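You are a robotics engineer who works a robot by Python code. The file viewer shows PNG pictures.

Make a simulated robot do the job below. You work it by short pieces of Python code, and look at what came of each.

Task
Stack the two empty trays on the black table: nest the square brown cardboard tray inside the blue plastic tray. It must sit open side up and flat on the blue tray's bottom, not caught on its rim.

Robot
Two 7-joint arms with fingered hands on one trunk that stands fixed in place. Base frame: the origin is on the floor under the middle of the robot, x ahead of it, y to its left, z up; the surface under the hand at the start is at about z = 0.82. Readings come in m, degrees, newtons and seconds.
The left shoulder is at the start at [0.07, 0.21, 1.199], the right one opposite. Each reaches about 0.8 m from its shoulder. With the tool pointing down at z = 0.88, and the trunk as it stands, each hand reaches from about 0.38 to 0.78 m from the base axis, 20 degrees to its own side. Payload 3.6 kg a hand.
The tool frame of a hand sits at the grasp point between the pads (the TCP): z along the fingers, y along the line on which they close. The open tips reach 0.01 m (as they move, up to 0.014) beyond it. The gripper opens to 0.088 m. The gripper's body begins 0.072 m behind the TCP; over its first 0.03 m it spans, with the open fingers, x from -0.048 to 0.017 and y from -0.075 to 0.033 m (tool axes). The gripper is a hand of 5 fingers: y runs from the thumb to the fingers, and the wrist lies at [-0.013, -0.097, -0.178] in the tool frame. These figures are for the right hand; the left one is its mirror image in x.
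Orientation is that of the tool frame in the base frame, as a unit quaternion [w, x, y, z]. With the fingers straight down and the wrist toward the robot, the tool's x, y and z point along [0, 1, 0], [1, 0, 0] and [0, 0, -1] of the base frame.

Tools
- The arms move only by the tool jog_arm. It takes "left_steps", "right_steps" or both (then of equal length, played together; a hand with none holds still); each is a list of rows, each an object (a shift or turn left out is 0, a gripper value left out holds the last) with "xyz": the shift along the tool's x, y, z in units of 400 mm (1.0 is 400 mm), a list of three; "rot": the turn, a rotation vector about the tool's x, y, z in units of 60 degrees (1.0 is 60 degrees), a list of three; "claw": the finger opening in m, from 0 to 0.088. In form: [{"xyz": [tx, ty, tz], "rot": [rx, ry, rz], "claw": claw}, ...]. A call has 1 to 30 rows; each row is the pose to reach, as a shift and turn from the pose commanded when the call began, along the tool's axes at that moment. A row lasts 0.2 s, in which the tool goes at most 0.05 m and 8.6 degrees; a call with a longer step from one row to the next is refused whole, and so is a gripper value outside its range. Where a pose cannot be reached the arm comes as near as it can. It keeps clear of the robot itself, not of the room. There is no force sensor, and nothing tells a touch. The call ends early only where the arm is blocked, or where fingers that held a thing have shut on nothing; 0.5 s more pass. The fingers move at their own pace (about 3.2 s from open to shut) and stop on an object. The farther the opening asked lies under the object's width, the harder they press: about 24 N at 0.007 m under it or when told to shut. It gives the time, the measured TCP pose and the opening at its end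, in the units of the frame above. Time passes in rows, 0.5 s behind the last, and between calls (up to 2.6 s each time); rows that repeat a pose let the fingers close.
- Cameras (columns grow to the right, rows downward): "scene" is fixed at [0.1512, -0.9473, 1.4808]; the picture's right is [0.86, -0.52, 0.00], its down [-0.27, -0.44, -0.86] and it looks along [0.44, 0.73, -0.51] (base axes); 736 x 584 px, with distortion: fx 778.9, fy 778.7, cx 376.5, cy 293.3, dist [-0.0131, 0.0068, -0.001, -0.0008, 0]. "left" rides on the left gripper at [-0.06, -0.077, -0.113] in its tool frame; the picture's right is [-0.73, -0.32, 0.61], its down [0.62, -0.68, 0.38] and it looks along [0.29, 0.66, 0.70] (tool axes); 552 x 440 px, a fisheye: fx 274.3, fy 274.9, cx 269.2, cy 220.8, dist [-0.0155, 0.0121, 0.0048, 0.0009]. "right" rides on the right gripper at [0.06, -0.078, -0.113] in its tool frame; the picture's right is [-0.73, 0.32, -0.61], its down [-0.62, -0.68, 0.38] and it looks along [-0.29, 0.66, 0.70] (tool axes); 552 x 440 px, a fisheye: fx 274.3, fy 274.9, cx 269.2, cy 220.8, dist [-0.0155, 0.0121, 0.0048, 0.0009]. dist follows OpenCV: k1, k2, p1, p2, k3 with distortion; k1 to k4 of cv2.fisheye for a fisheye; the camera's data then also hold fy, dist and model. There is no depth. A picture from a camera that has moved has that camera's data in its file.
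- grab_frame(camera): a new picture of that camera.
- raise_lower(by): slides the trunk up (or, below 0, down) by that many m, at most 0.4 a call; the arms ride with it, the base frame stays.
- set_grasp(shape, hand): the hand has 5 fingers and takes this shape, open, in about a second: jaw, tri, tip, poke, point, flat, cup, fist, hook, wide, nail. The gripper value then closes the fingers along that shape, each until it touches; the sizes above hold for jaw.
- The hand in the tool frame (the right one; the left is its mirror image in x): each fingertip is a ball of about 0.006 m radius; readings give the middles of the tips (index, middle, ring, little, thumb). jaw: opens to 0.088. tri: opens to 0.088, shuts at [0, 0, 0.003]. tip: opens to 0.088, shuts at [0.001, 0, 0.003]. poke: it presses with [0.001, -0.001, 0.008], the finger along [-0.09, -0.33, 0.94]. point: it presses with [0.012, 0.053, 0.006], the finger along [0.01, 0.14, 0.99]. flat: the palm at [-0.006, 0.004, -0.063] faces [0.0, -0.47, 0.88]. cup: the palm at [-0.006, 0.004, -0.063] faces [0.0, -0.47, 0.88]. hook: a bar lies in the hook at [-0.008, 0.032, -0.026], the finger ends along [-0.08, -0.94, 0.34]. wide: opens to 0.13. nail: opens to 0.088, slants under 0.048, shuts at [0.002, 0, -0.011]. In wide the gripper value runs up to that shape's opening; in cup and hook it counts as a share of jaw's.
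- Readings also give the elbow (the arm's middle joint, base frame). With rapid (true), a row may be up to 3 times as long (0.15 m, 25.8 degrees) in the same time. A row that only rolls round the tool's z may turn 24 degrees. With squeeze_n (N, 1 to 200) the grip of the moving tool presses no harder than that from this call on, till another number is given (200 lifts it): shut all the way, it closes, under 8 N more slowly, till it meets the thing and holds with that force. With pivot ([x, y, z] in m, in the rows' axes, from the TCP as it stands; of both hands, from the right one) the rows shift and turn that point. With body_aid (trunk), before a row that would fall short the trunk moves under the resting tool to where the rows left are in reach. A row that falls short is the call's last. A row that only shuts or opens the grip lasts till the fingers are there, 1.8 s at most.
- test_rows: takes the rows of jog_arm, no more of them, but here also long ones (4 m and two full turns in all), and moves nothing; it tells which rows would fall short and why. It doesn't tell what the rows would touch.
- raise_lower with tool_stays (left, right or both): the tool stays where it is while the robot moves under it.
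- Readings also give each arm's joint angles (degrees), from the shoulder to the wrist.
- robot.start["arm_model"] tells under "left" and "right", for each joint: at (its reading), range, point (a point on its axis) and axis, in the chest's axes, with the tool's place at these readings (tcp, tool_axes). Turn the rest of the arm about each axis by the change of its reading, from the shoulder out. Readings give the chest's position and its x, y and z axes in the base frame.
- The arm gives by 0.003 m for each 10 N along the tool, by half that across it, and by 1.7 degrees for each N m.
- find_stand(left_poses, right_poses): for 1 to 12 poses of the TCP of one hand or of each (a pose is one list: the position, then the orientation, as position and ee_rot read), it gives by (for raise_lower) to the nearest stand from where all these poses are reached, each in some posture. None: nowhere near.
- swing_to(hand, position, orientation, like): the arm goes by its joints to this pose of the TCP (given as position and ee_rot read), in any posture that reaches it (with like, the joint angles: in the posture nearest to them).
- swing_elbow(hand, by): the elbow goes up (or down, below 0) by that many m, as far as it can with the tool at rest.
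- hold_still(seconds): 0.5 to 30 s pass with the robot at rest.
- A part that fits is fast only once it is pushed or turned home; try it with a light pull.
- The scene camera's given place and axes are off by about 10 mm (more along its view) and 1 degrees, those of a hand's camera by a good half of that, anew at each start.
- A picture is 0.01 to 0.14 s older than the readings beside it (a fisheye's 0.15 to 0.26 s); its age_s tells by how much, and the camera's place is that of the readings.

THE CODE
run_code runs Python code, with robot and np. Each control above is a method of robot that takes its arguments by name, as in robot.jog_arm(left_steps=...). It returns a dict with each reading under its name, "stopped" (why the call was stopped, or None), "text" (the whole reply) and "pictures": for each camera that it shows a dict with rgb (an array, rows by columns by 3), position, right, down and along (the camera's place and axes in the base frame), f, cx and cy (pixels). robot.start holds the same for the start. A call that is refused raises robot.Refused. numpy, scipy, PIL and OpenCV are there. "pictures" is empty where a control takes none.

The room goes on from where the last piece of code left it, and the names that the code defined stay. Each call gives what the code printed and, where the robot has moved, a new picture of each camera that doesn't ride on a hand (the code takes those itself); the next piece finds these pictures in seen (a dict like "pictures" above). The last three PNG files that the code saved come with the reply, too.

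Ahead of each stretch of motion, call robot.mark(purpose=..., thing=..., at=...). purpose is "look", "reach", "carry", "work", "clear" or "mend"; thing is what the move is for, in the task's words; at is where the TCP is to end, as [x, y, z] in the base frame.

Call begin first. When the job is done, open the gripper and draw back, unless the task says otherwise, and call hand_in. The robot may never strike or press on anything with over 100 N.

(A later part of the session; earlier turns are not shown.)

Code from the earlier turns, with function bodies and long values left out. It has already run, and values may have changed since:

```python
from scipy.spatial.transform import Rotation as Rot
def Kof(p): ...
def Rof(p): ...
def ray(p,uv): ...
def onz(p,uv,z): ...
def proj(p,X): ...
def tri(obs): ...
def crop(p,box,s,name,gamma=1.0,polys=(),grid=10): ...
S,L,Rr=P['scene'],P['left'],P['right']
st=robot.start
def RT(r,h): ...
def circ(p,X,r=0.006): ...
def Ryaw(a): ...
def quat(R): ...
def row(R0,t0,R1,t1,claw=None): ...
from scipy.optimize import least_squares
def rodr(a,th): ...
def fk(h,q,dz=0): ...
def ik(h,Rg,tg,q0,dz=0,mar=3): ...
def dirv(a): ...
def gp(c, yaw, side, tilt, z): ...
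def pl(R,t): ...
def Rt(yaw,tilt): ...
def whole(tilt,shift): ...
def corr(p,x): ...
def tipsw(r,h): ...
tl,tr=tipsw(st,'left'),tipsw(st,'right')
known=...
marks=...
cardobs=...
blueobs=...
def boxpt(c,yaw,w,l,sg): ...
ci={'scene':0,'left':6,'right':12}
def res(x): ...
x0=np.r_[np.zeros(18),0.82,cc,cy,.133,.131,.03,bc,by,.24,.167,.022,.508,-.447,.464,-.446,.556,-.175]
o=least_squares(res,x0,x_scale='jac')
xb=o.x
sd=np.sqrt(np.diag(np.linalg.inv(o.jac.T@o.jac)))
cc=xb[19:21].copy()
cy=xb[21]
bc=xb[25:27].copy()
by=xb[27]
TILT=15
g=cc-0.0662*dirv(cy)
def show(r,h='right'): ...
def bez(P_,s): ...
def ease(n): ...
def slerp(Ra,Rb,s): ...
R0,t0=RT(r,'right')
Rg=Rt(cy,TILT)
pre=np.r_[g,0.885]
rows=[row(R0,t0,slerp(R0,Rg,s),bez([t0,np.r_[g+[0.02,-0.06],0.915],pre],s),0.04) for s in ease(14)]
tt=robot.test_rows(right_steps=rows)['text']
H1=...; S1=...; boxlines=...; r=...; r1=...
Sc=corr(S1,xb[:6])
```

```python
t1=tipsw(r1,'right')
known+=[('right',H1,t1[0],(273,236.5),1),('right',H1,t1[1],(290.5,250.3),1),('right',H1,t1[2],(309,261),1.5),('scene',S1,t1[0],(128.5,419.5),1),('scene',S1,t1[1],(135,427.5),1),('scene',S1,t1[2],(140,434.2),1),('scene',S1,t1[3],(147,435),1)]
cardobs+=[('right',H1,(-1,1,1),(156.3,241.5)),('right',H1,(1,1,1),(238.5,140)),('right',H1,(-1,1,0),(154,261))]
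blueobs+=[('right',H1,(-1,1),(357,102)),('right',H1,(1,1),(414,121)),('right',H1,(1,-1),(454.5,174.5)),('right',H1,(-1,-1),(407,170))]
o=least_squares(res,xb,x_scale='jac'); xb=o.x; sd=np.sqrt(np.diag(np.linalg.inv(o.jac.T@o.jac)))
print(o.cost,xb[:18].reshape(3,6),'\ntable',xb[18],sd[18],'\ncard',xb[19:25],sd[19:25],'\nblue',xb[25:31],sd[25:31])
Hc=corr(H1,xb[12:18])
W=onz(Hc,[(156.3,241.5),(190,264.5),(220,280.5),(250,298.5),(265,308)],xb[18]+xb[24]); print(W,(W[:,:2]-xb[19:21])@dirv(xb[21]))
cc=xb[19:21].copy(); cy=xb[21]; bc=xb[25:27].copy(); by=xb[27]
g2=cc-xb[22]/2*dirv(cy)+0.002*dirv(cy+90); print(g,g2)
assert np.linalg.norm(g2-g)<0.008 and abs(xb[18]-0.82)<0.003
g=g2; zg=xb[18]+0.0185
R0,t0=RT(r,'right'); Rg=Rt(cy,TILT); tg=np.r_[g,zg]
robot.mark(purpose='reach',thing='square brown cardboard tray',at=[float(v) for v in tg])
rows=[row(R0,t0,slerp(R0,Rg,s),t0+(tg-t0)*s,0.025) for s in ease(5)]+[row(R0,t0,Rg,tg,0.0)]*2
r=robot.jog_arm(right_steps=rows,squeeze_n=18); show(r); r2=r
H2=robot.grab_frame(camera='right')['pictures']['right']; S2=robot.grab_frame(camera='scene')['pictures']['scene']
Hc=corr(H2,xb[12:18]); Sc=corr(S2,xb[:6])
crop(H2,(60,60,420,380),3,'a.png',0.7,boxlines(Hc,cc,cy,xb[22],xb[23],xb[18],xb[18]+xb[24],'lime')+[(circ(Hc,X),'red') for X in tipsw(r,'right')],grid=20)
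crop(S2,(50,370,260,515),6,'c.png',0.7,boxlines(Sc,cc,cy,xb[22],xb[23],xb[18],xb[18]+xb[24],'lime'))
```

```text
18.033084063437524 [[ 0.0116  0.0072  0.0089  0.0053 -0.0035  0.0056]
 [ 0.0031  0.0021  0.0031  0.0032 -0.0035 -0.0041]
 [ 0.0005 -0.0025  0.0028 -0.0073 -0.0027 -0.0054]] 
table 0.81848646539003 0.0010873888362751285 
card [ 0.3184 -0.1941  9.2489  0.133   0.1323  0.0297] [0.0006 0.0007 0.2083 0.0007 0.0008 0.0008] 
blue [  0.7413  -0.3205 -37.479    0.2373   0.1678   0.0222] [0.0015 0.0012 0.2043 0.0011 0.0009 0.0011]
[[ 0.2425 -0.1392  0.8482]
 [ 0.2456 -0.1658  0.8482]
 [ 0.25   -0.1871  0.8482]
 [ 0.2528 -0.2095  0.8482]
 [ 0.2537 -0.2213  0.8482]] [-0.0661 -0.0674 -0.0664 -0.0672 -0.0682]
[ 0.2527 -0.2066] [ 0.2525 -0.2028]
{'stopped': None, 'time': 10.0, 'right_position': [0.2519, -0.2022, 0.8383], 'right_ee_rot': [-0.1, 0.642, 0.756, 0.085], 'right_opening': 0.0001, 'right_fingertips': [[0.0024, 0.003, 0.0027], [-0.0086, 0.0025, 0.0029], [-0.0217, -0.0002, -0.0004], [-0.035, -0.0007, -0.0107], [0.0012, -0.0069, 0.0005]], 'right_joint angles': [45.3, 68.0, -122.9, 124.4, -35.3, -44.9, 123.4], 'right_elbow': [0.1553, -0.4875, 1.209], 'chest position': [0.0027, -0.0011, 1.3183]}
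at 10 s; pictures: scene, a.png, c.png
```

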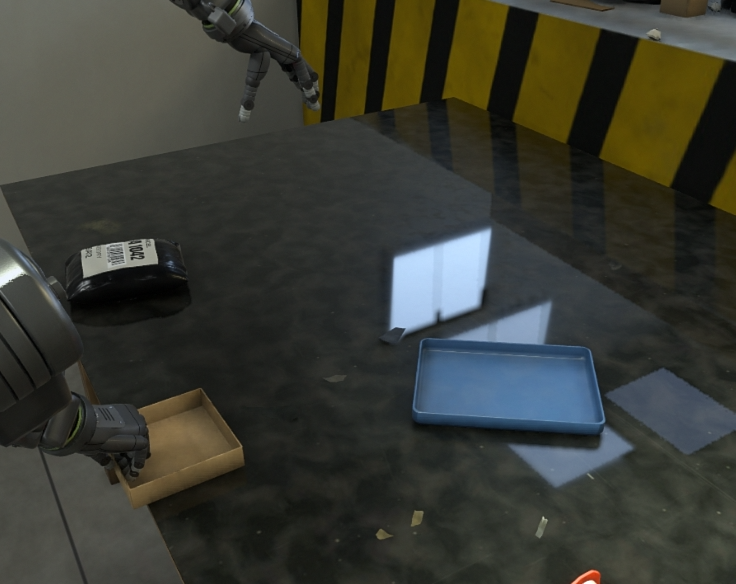

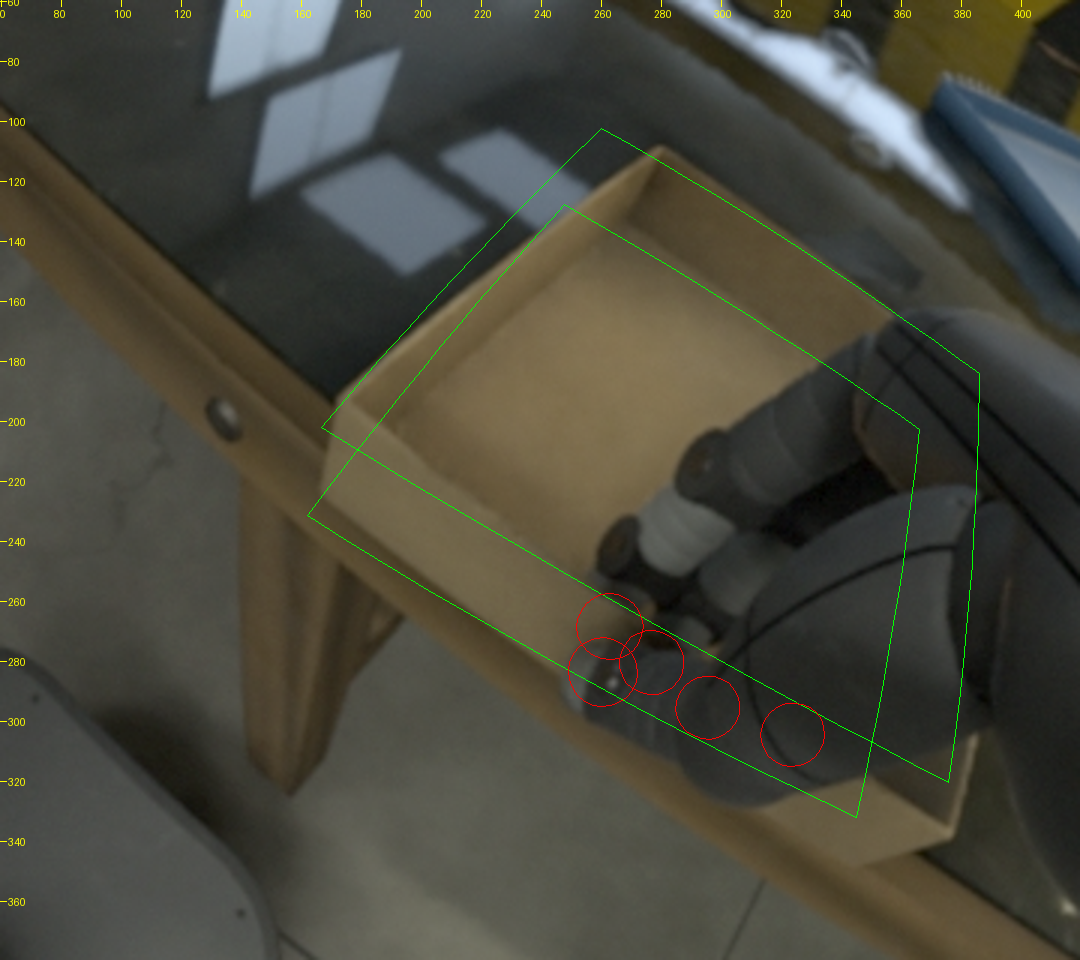

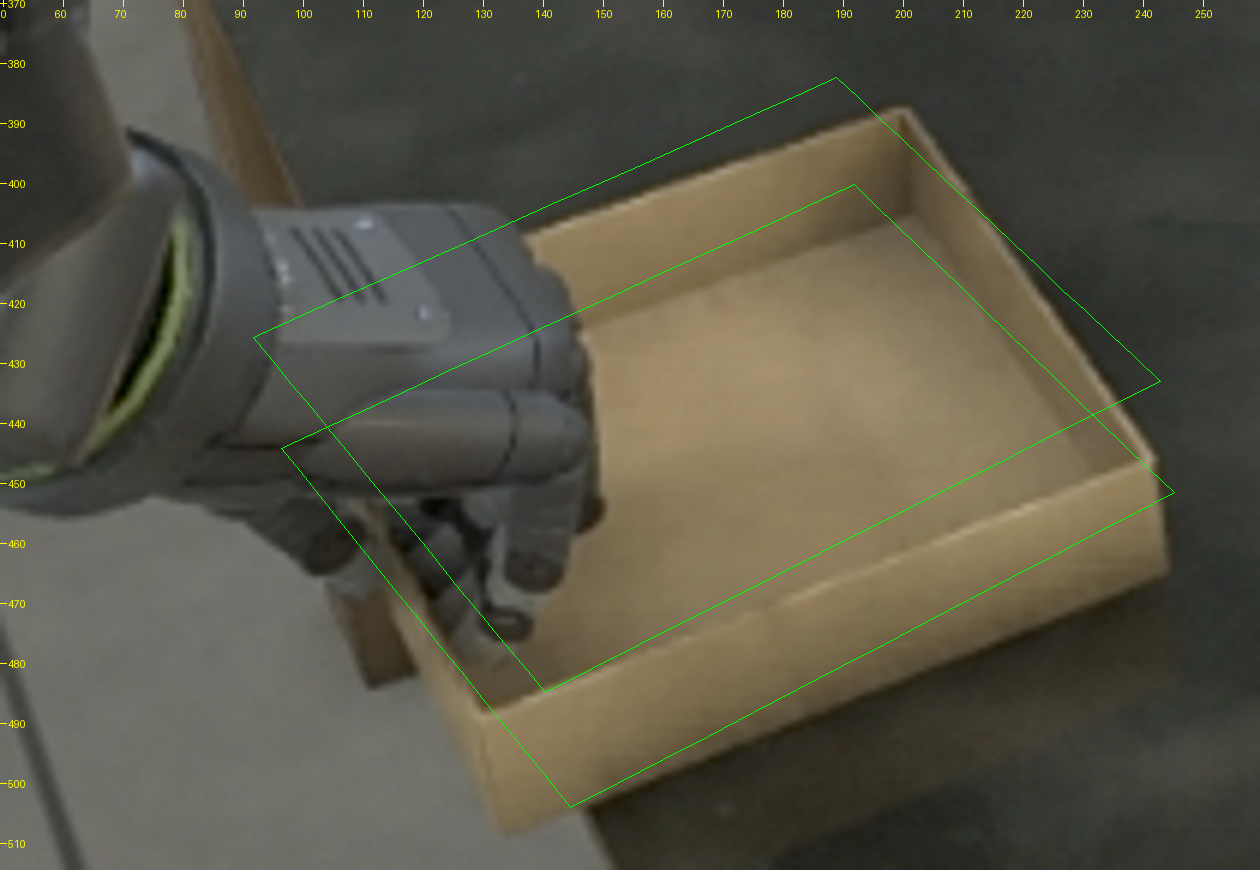

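```python
CW,CL,CHh=xb[22],xb[23],xb[24]; ZT=xb[18]
def cpt(x,sg): return x[:3]+Rot.from_euler('xyz',x[3:],degrees=True).as_matrix()@np.array([sg[0]*CW/2,sg[1]*CL/2,sg[2]*CHh])
def fitcard(obs,x0):
    f=lambda x:np.concatenate([proj(p,cpt(x,sg))[0]-uv for p,sg,uv in obs])
    o=least_squares(f,x0,x_scale='jac'); return o.x,np.round(o.fun,1)
def cardlines(p,x,col='lime'):
    out=[]
    for z in (0,1):
        cs=[cpt(x,sg+(z,)) for sg in ((-1,-1),(1,-1),(1,1),(-1,1),(-1,-1))]
        out.append((proj(p,[a+(b-a)*s for a,b in zip(cs[:-1],cs[1:]) for s in np.linspace(0,1,15)]),col))
    return out
x2,e=fitcard([(Sc,(-1,-1,1),(130,488.3)),(Sc,(1,-1,1),(241.5,446)),(Sc,(1,1,1),(200.3,388)),(Sc,(1,-1,0),(244,464.5)),(Hc,(1,1,1),(279.5,108.5)),(Hc,(-1,1,1),(173,192.5)),(Hc,(-1,-1,1),(376,338))],np.r_[cc,ZT,0,0,cy]); print(x2,e)
def inhand(x,r):
    R,t=RT(r,'right'); return R.T@Rot.from_euler('xyz',x[3:],degrees=True).as_matrix(),R.T@(x[:3]-t)
def fromhand(ih,r):
    R,t=RT(r,'right'); return np.r_[t+R@ih[1],Rot.from_matrix(R@ih[0]).as_euler('xyz',degrees=True)]
def toolfor(ih,x):
    R=Rot.from_euler('xyz',x[3:],degrees=True).as_matrix()@ih[0].T; return R,x[:3]-R@ih[1]
ih=inhand(x2,r2)
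goal=np.r_[bc-0.008*dirv(by),ZT+0.003,0,0,by]
Rp,tp=toolfor(ih,goal); print(tp)
R0,t0=RT(r,'right')
mid=np.r_[t0[:2]+(tp[:2]-t0[:2])*0.15,0.89]; Rm=slerp(R0,Rp,0.1)
rows=[row(R0,t0,slerp(R0,Rm,s*s),bez([t0,t0+[0.003,0,0.04],mid],s)) for s in ease(7)]
tt=robot.test_rows(right_steps=rows)['text']; print(tt)
assert 'every row' in tt
robot.mark(purpose='carry',thing='square brown cardboard tray',at=[float(v) for v in tp])
r=robot.jog_arm(right_steps=rows); show(r); r3=r
def look():
    H=robot.grab_frame(camera='right')['pictures']['right']; S_=robot.grab_frame(camera='scene')['pictures']['scene']; L_=robot.grab_frame(camera='left')['pictures']['left']
    return corr(H,xb[12:18]),corr(S_,xb[:6]),corr(L_,xb[6:12])
Hc,Sc,Lc=look(); xp=fromhand(ih,r)
crop(Hc,(120,70,420,380),4,'a.png',0.7,cardlines(Hc,xp),grid=20)
u=proj(Sc,xp[:3])[0].astype(int)
crop(Sc,(u[0]-120,u[1]-90,u[0]+110,u[1]+70),6,'c.png',0.7,cardlines(Sc,xp))
```

```text
[ 0.3154 -0.2032  0.82    0.4236  1.1386  1.8455] [-0.1 -0.  -0.4 -0.8 -1.9 -0.8 -1.1 -0.5  0.5  1.9  1.4 -0.2 -0.8 -0.5]
[ 0.6863 -0.2743  0.8385]
every row is in reach
right fingertips at the last pose, as now bent (base frame): [[0.32, -0.211, 0.888], [0.32, -0.221, 0.885], [0.319, -0.235, 0.884], [0.321, -0.25, 0.891], [0.31, -0.213, 0.889]]
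{'stopped': None, 'time': 11.9, 'right_position': [0.3172, -0.2127, 0.8897], 'right_ee_rot': [-0.096, 0.666, 0.734, 0.089], 'right_opening': 0.0001, 'right_fingertips': [[0.0037, 0.0051, 0.0025], [-0.0092, 0.0008, 0.0032], [-0.0229, -0.0013, -0.0007], [-0.0359, -0.0012, -0.0117], [0.0007, -0.006, 0.0011]], 'right_joint angles': [58.7, 72.6, -121.5, 129.2, -16.5, -41.3, 113.5], 'right_elbow': [0.1599, -0.496, 1.2457], 'chest position': [0.0033, -0.0012, 1.3187]}
at 12 s; pictures: scene, a.png, c.png
```

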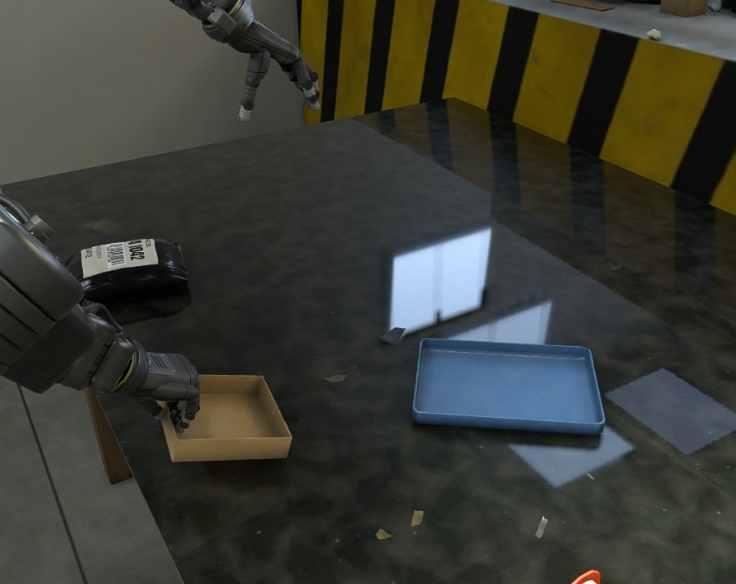

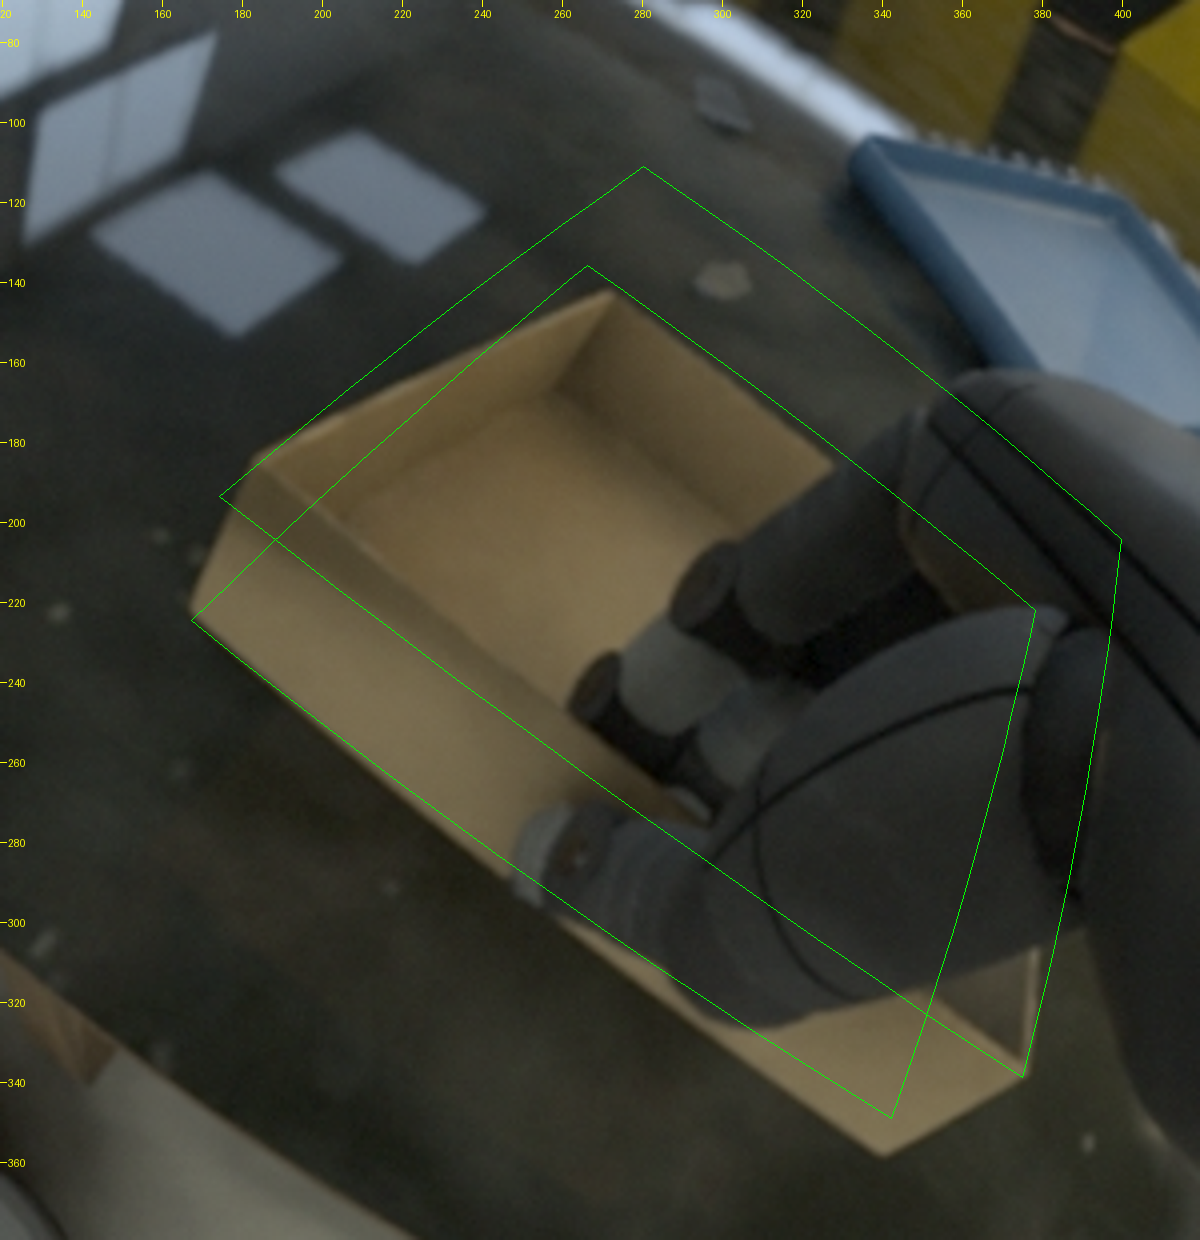

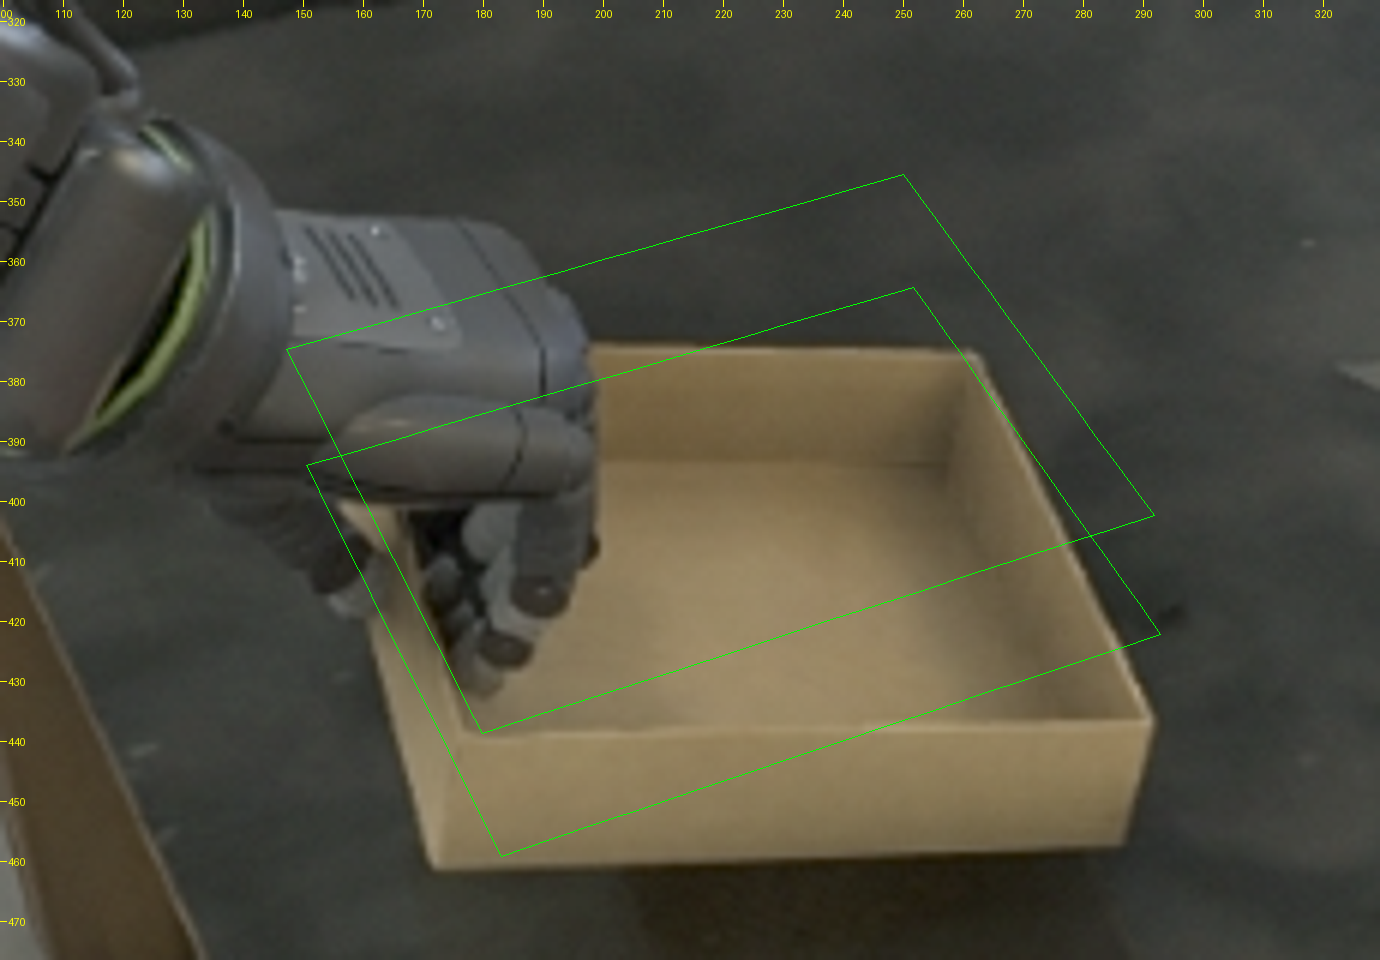

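```python
x3,e=fitcard([(Sc,(-1,-1,1),(176.5,438.7)),(Sc,(1,-1,1),(291,436.3)),(Sc,(1,1,1),(262,375.7)),(Sc,(1,-1,0),(286.5,457)),(Sc,(-1,-1,0),(171.7,461)),(Hc,(1,1,1),(272.5,142.5)),(Hc,(-1,1,1),(184,184)),(Hc,(-1,-1,1),(375,337)),(Hc,(-1,-1,0),(340,357.5)),(Hc,(-1,1,0),(167.5,221))],xp); print(x3,e)
print([cpt(x3,(a,b,0)) for a in (-1,1) for b in (-1,1)])
ih3=inhand(x3,r3)
R0,t0=RT(r,'right')
for pitch in (0,4,8,x3[4]):
    goal=np.r_[bc-0.008*dirv(by),ZT+0.003+CW/2*np.sin(np.radians(pitch)),0,pitch,by]
    Rp,tp=toolfor(ih3,goal); print(pitch,tp,Rp[:,2], 'wrist',tp+Rp@[-0.013,-0.097,-0.178],'cam',tp+Rp@[0.06,-0.078,-0.113],'body',tp+Rp@[-0.048,-0.075,-0.072])
    up=tp+[0,0,0.05]
    rows=[row(R0,t0,slerp(R0,Rp,s),t0+(up-t0)*s) for s in ease(16)]+[row(R0,t0,Rp,tp)]
    print(robot.test_rows(right_steps=rows)['text'])
    print(ik('right',Rp,tp,r['right_joint angles'],0.12)[:2])
```

```text
[ 0.3736 -0.2218  0.8535 -0.71   17.7058 -7.1057] [ 2.3 -1.3  0.5 -2.4 -3.4 -2.  -0.6 -2.6  2.5 -1.6  0.7  5.5  1.6 -1.
 -1.   1.1 -2.1  2.1  0.7 -0. ]
[array([ 0.3028, -0.2796,  0.8745]), array([ 0.3187, -0.1483,  0.8729]), array([ 0.4285, -0.2953,  0.8341]), array([ 0.4444, -0.1639,  0.8325])]
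0 [ 0.6842 -0.2743  0.8386] [ 0.3536  0.0634 -0.9332] wrist [ 0.5325 -0.2593  0.9729] cam [ 0.5974 -0.1957  0.9322] body [ 0.5769 -0.2933  0.8738]
every row is in reach
right fingertips at the last pose, as now bent (base frame): [[0.691, -0.274, 0.838], [0.683, -0.284, 0.835], [0.675, -0.296, 0.835], [0.667, -0.308, 0.842], [0.68, -0.272, 0.837]]
(array([  58.9966,   24.17  , -107.049 ,   41.5799,   -0.3105,  -27.6387,
        127.1543]), np.float64(3.372808374667635e-05))
4 [ 0.6852 -0.2752  0.8478] [ 0.3015  0.1034 -0.9478] wrist [ 0.5413 -0.266   0.9908] cam [ 0.6039 -0.2007  0.9493] body [ 0.58   -0.2958  0.888 ]
every row is in reach
right fingertips at the last pose, as now bent (base frame): [[0.692, -0.275, 0.847], [0.684, -0.285, 0.844], [0.676, -0.297, 0.844], [0.668, -0.309, 0.851], [0.68, -0.273, 0.846]]
(array([  62.1919,   25.4882, -109.8754,   43.5275,   10.7483,  -25.3416,
        120.686 ]), np.float64(5.1946487933306566e-05))
8 [ 0.6866 -0.2762  0.8568] [ 0.2487  0.1439 -0.9578] wrist [ 0.5507 -0.2733  1.0078] cam [ 0.6111 -0.2062  0.9657] body [ 0.5837 -0.2986  0.9019]
every row is in reach
right fingertips at the last pose, as now bent (base frame): [[0.693, -0.276, 0.856], [0.685, -0.285, 0.853], [0.677, -0.298, 0.853], [0.67, -0.31, 0.86], [0.682, -0.274, 0.856]]
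(array([  65.659 ,   26.0166, -113.9968,   44.1797,   23.5889,  -22.6614,
        113.5801]), np.float64(0.0001318902315374048))
17.705812143243485 [ 0.6908 -0.2794  0.8779] [ 0.1193  0.2431 -0.9626] wrist [ 0.5764 -0.2929  1.0452] cam [ 0.631  -0.2215  1.0025] body [ 0.5947 -0.307   0.9338]
every row is in reach
right fingertips at the last pose, as now bent (base frame): [[0.697, -0.279, 0.876], [0.688, -0.288, 0.873], [0.68, -0.3, 0.873], [0.674, -0.313, 0.88], [0.686, -0.277, 0.878]]
(array([  73.9839,   23.6817, -129.2908,   40.3752,   73.9393,  -15.5313,
         81.468 ]), np.float64(0.0001235853079682538))
at 12 s; pictures: scene
```

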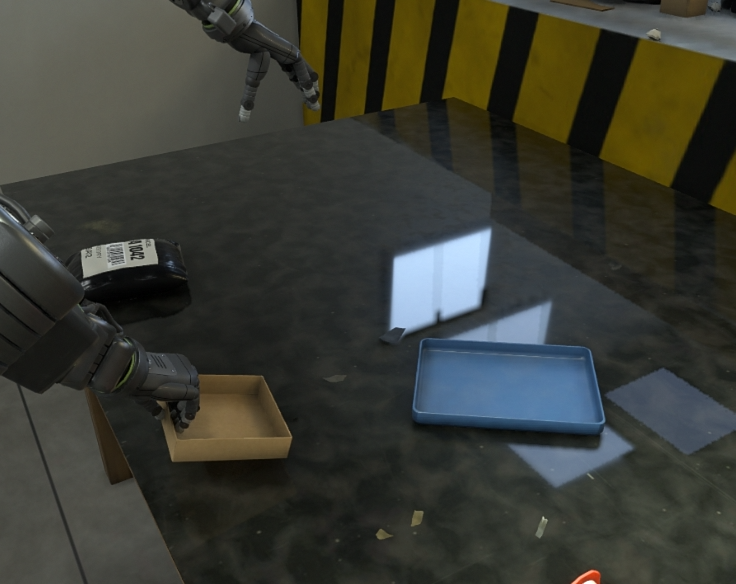

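```python
pitch=4
goal=np.r_[bc,ZT+0.003+CW/2*np.sin(np.radians(pitch)),0,pitch,by]
Rp,tp=toolfor(ih3,goal); up=tp+[0,0,0.035]
R0,t0=RT(r,'right')
ps=[(slerp(R0,Rp,1-(1-s)**1.5),bez([t0,t0+(up-t0)*0.25+[0,0,0.03],t0+(up-t0)*0.9+[0,0,0.04],up],s)) for s in ease(18)]
for R,t in ps:
    x=np.r_[t+R@ih3[1],Rot.from_matrix(R@ih3[0]).as_euler('xyz',degrees=True)]
    print(t,round(min(cpt(x,(a,b,0))[2] for a in (-1,1) for b in (-1,1)),3))
rows=[row(R0,t0,R,t) for R,t in ps]
tt=robot.test_rows(right_steps=rows+[row(R0,t0,Rp,np.r_[tp[:2],0.838])])['text']; print(tt)
assert 'every row' in tt
robot.mark(purpose='carry',thing='square brown cardboard tray',at=[float(tp[0]),float(tp[1]),0.84])
r=robot.jog_arm(right_steps=rows); show(r); r4=r
Hc,Sc,Lc=look(); xp=fromhand(ih3,r); print(xp)
def bl(p): return boxlines(p,bc,by,xb[28],xb[29],ZT+xb[30],ZT+xb[30],'red')[:1]
crop(Hc,(110,70,450,380),4,'a.png',0.7,cardlines(Hc,xp)+bl(Hc),grid=20)
crop(Sc,(390,290,620,450),6,'c.png',0.7,cardlines(Sc,xp)+bl(Sc))
u=proj(Lc,xp[:3])[0].astype(int)
crop(Lc,(u[0]-80,u[1]-70,u[0]+80,u[1]+80),7,'b.png',0.7,cardlines(Lc,xp)+bl(Lc))
```

```text
[ 0.3194 -0.2131  0.8903] 0.833
[ 0.3261 -0.2143  0.8922] 0.836
[ 0.3379 -0.2164  0.8951] 0.84
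[ 0.3556 -0.2196  0.8986] 0.846
[ 0.3797 -0.2239  0.9025] 0.852
[ 0.4099 -0.2294  0.9063] 0.859
[ 0.4455 -0.2358  0.9094] 0.865
[ 0.4848 -0.2428  0.9114] 0.87
[ 0.5255 -0.2502  0.9121] 0.874
[ 0.5648 -0.2572  0.9112] 0.876
[ 0.6004 -0.2636  0.9088] 0.876
[ 0.6305 -0.269   0.905 ] 0.874
[ 0.6539 -0.2733  0.9003] 0.871
[ 0.6706 -0.2763  0.8952] 0.868
[ 0.6814 -0.2782  0.8904] 0.863
[ 0.6877 -0.2793  0.8863] 0.86
[ 0.6907 -0.2799  0.8837] 0.857
[ 0.6916 -0.28    0.8828] 0.856
every row is in reach
right fingertips at the last pose, as now bent (base frame): [[0.698, -0.28, 0.838], [0.69, -0.289, 0.834], [0.682, -0.302, 0.834], [0.675, -0.314, 0.841], [0.687, -0.278, 0.836]]
{'stopped': None, 'time': 16.5, 'right_position': [0.6914, -0.2816, 0.8828], 'right_ee_rot': [0.041, 0.824, 0.543, 0.155], 'right_opening': 0.0001, 'right_fingertips': [[0.0039, 0.0034, 0.0022], [-0.0092, 0.0008, 0.0032], [-0.0229, -0.0013, -0.0007], [-0.0359, -0.0012, -0.0117], [0.0009, -0.0066, 0.0012]], 'right_joint angles': [66.8, 31.3, -108.8, 54.0, 15.3, -30.0, 114.6], 'right_elbow': [0.3196, -0.3452, 1.2045], 'chest position': [0.0055, -0.0009, 1.3189]}
[  0.741   -0.3221   0.8611  -0.1574   3.9984 -37.5837]
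at 16 s; pictures: scene, a.png, c.png, b.png
```

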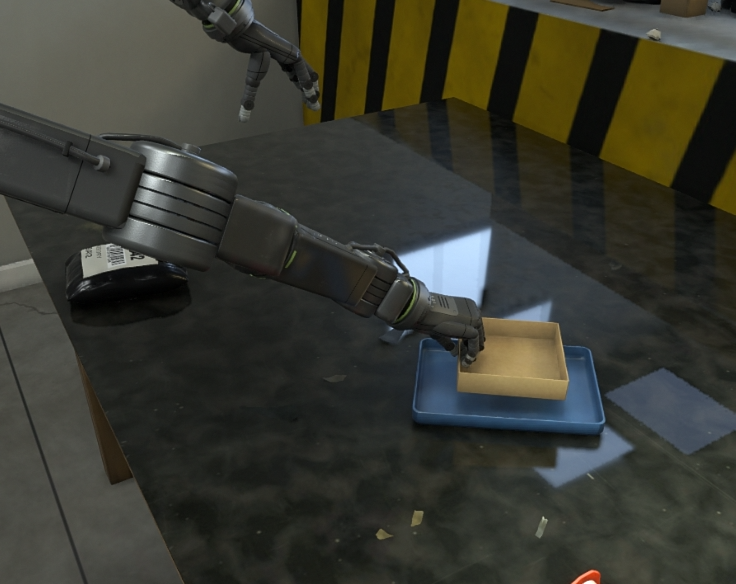

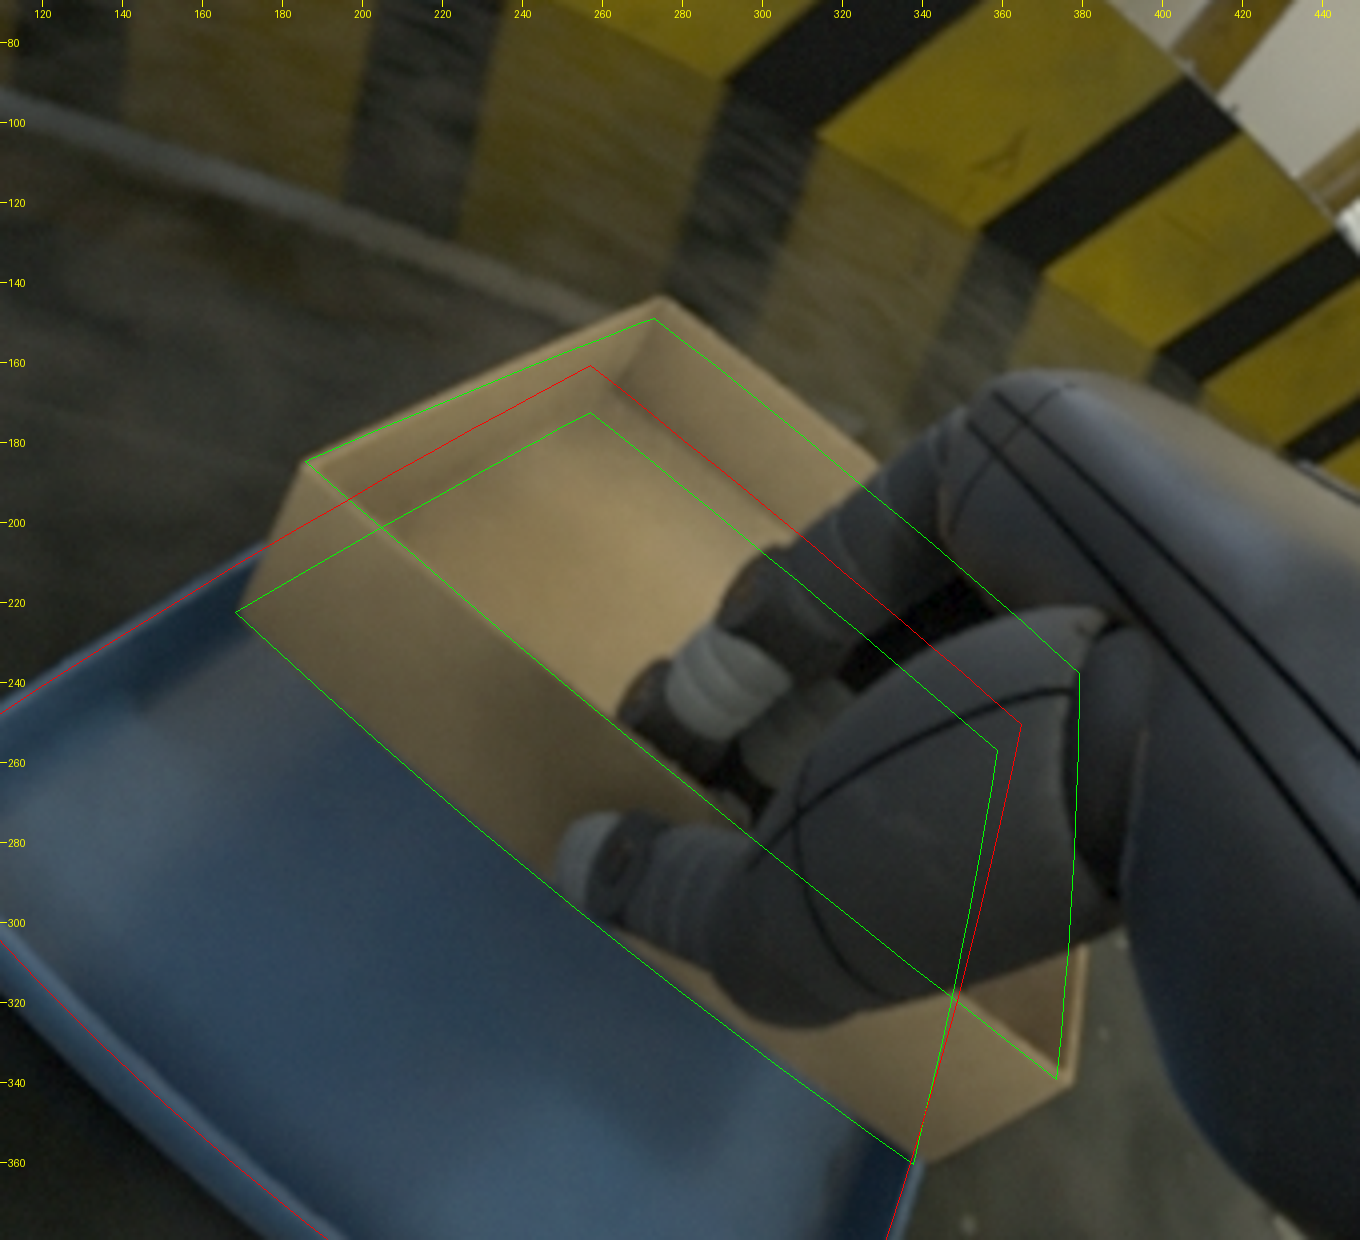

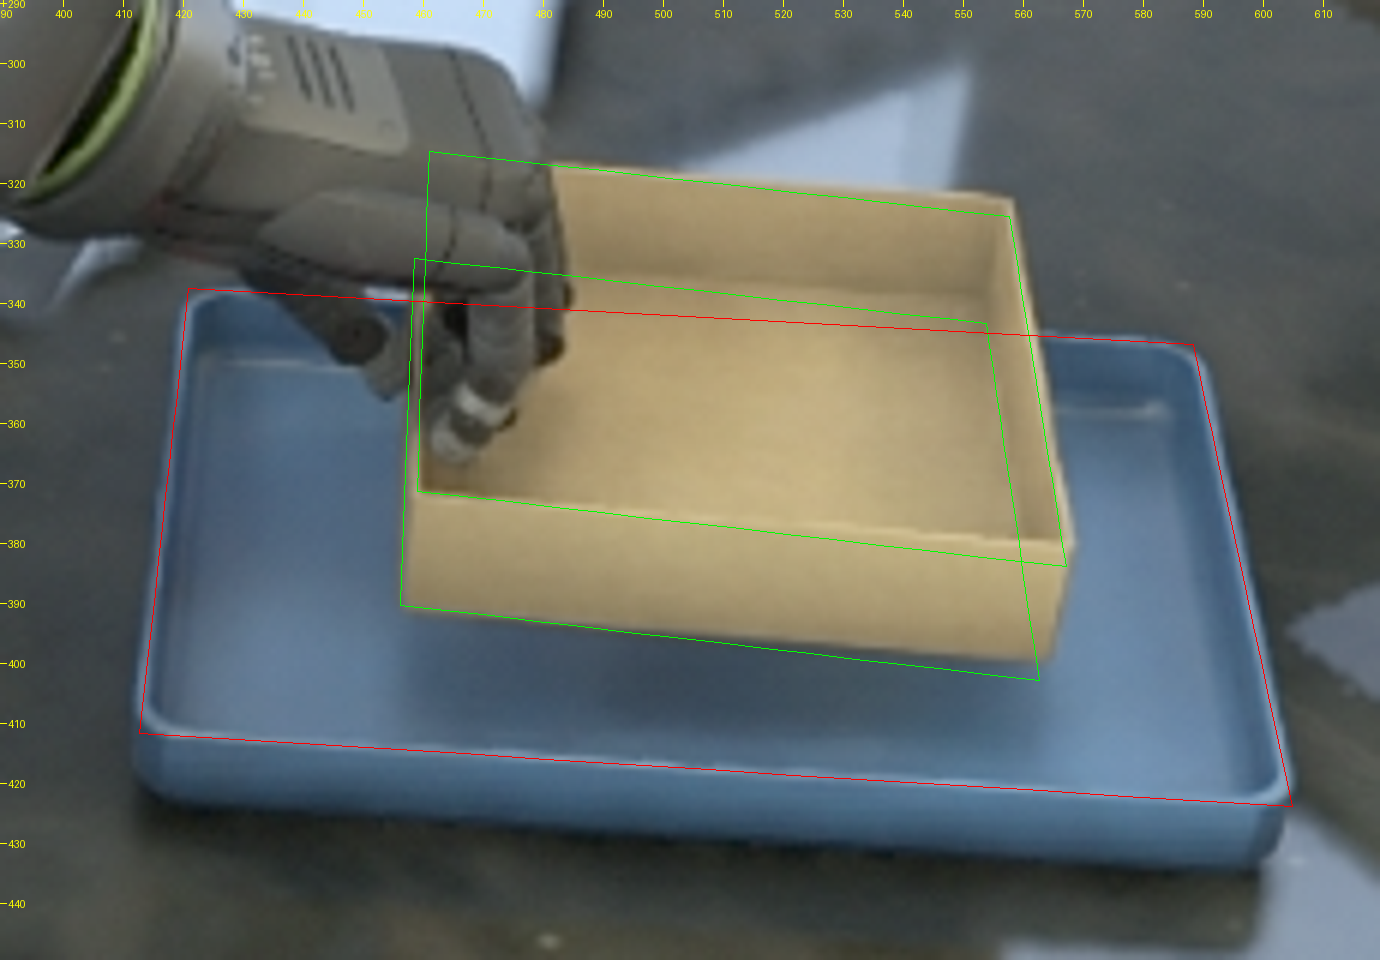

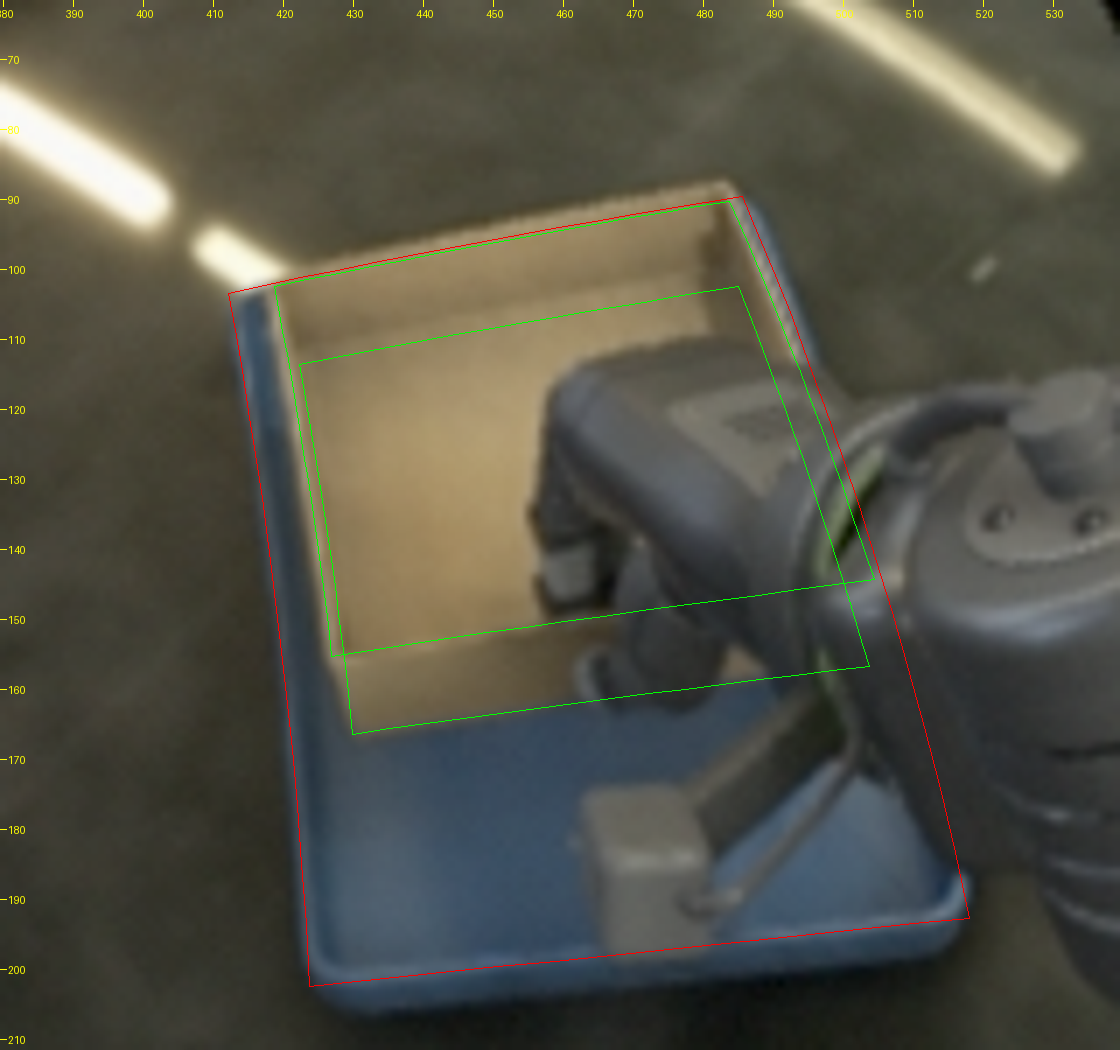

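```python
x4,e=fitcard([(Sc,(-1,-1,1),(459,371.5)),(Sc,(1,-1,1),(567.5,380)),(Sc,(1,1,1),(557.8,322.5)),(Sc,(1,-1,0),(564.5,399)),(Sc,(-1,-1,0),(457.3,391)),(Hc,(1,1,1),(275,144)),(Hc,(-1,1,1),(185.5,184.5)),(Hc,(-1,-1,1),(376,339)),(Hc,(-1,-1,0),(340,359.5)),(Hc,(-1,1,0),(169,222)),(Lc,(1,-1,1),(483.3,88)),(Lc,(-1,1,1),(427,156)),(Lc,(-1,1,0),(430,167))],xp); print(x4,e)
ih4=inhand(x4,r4)
R0,t0=RT(r,'right')
goal=np.r_[bc,ZT+0.0025,0,min(x4[4],1.0),by]
Rp,tp=toolfor(ih4,goal); tp=tp-[0,0,0.001]; print(tp,Rot.from_matrix(R0.T@Rp).as_rotvec(degrees=True))
assert np.linalg.norm(tp[:2]-t0[:2])<0.008 and 0.835<tp[2]<0.845
rows=[row(R0,t0,slerp(R0,Rp,min(1,2*s)),np.r_[t0[:2]+(tp-t0)[:2]*min(1,2*s),t0[2]+(tp[2]-t0[2])*s]) for s in ease(7)]
robot.mark(purpose='carry',thing='square brown cardboard tray',at=[float(v) for v in tp])
r=robot.jog_arm(right_steps=rows); show(r); r5=r
Hc,Sc,Lc=look(); xp=fromhand(ih4,r); print(xp)
crop(Hc,(110,70,450,420),4,'a.png',0.7,cardlines(Hc,xp)+bl(Hc),grid=20)
crop(Sc,(390,290,620,450),6,'c.png',0.7,cardlines(Sc,xp)+bl(Sc))
crop(Lc,(380,70,540,220),7,'b.png',0.7,cardlines(Lc,xp)+bl(Lc))
```

```text
[  0.7414  -0.3223   0.8644  -0.0522   2.087  -36.9655] [ 0.1 -0.5  0.4  0.1 -0.4 -0.7 -0.4  0.2 -0.2 -0.9 -0.1  0.2  0.2  0.3
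 -0.4  0.1 -0.2 -0.2  0.2  0.3 -0.2  0.1  0.2 -0.5  0.2 -0.9]
[ 0.6914 -0.2791  0.8372] [-1.1462 -0.3003  0.2131]
{'stopped': None, 'time': 18.3, 'right_position': [0.6918, -0.2776, 0.8412], 'right_ee_rot': [0.049, 0.825, 0.54, 0.159], 'right_opening': 0.0001, 'right_fingertips': [[0.006, 0.0044, 0.0036], [-0.01, 0.0011, 0.0031], [-0.0231, 0.0005, -0.0008], [-0.0351, -0.0014, -0.0115], [0.0001, -0.0066, 0.0005]], 'right_joint angles': [59.5, 23.8, -105.0, 38.8, 7.9, -24.2, 119.1], 'right_elbow': [0.3195, -0.3097, 1.1641], 'chest position': [0.0027, -0.0013, 1.3196]}
[  0.7418  -0.3188   0.8239   0.1177   1.1212 -37.4297]
at 18 s; pictures: scene, a.png, c.png, b.png
```

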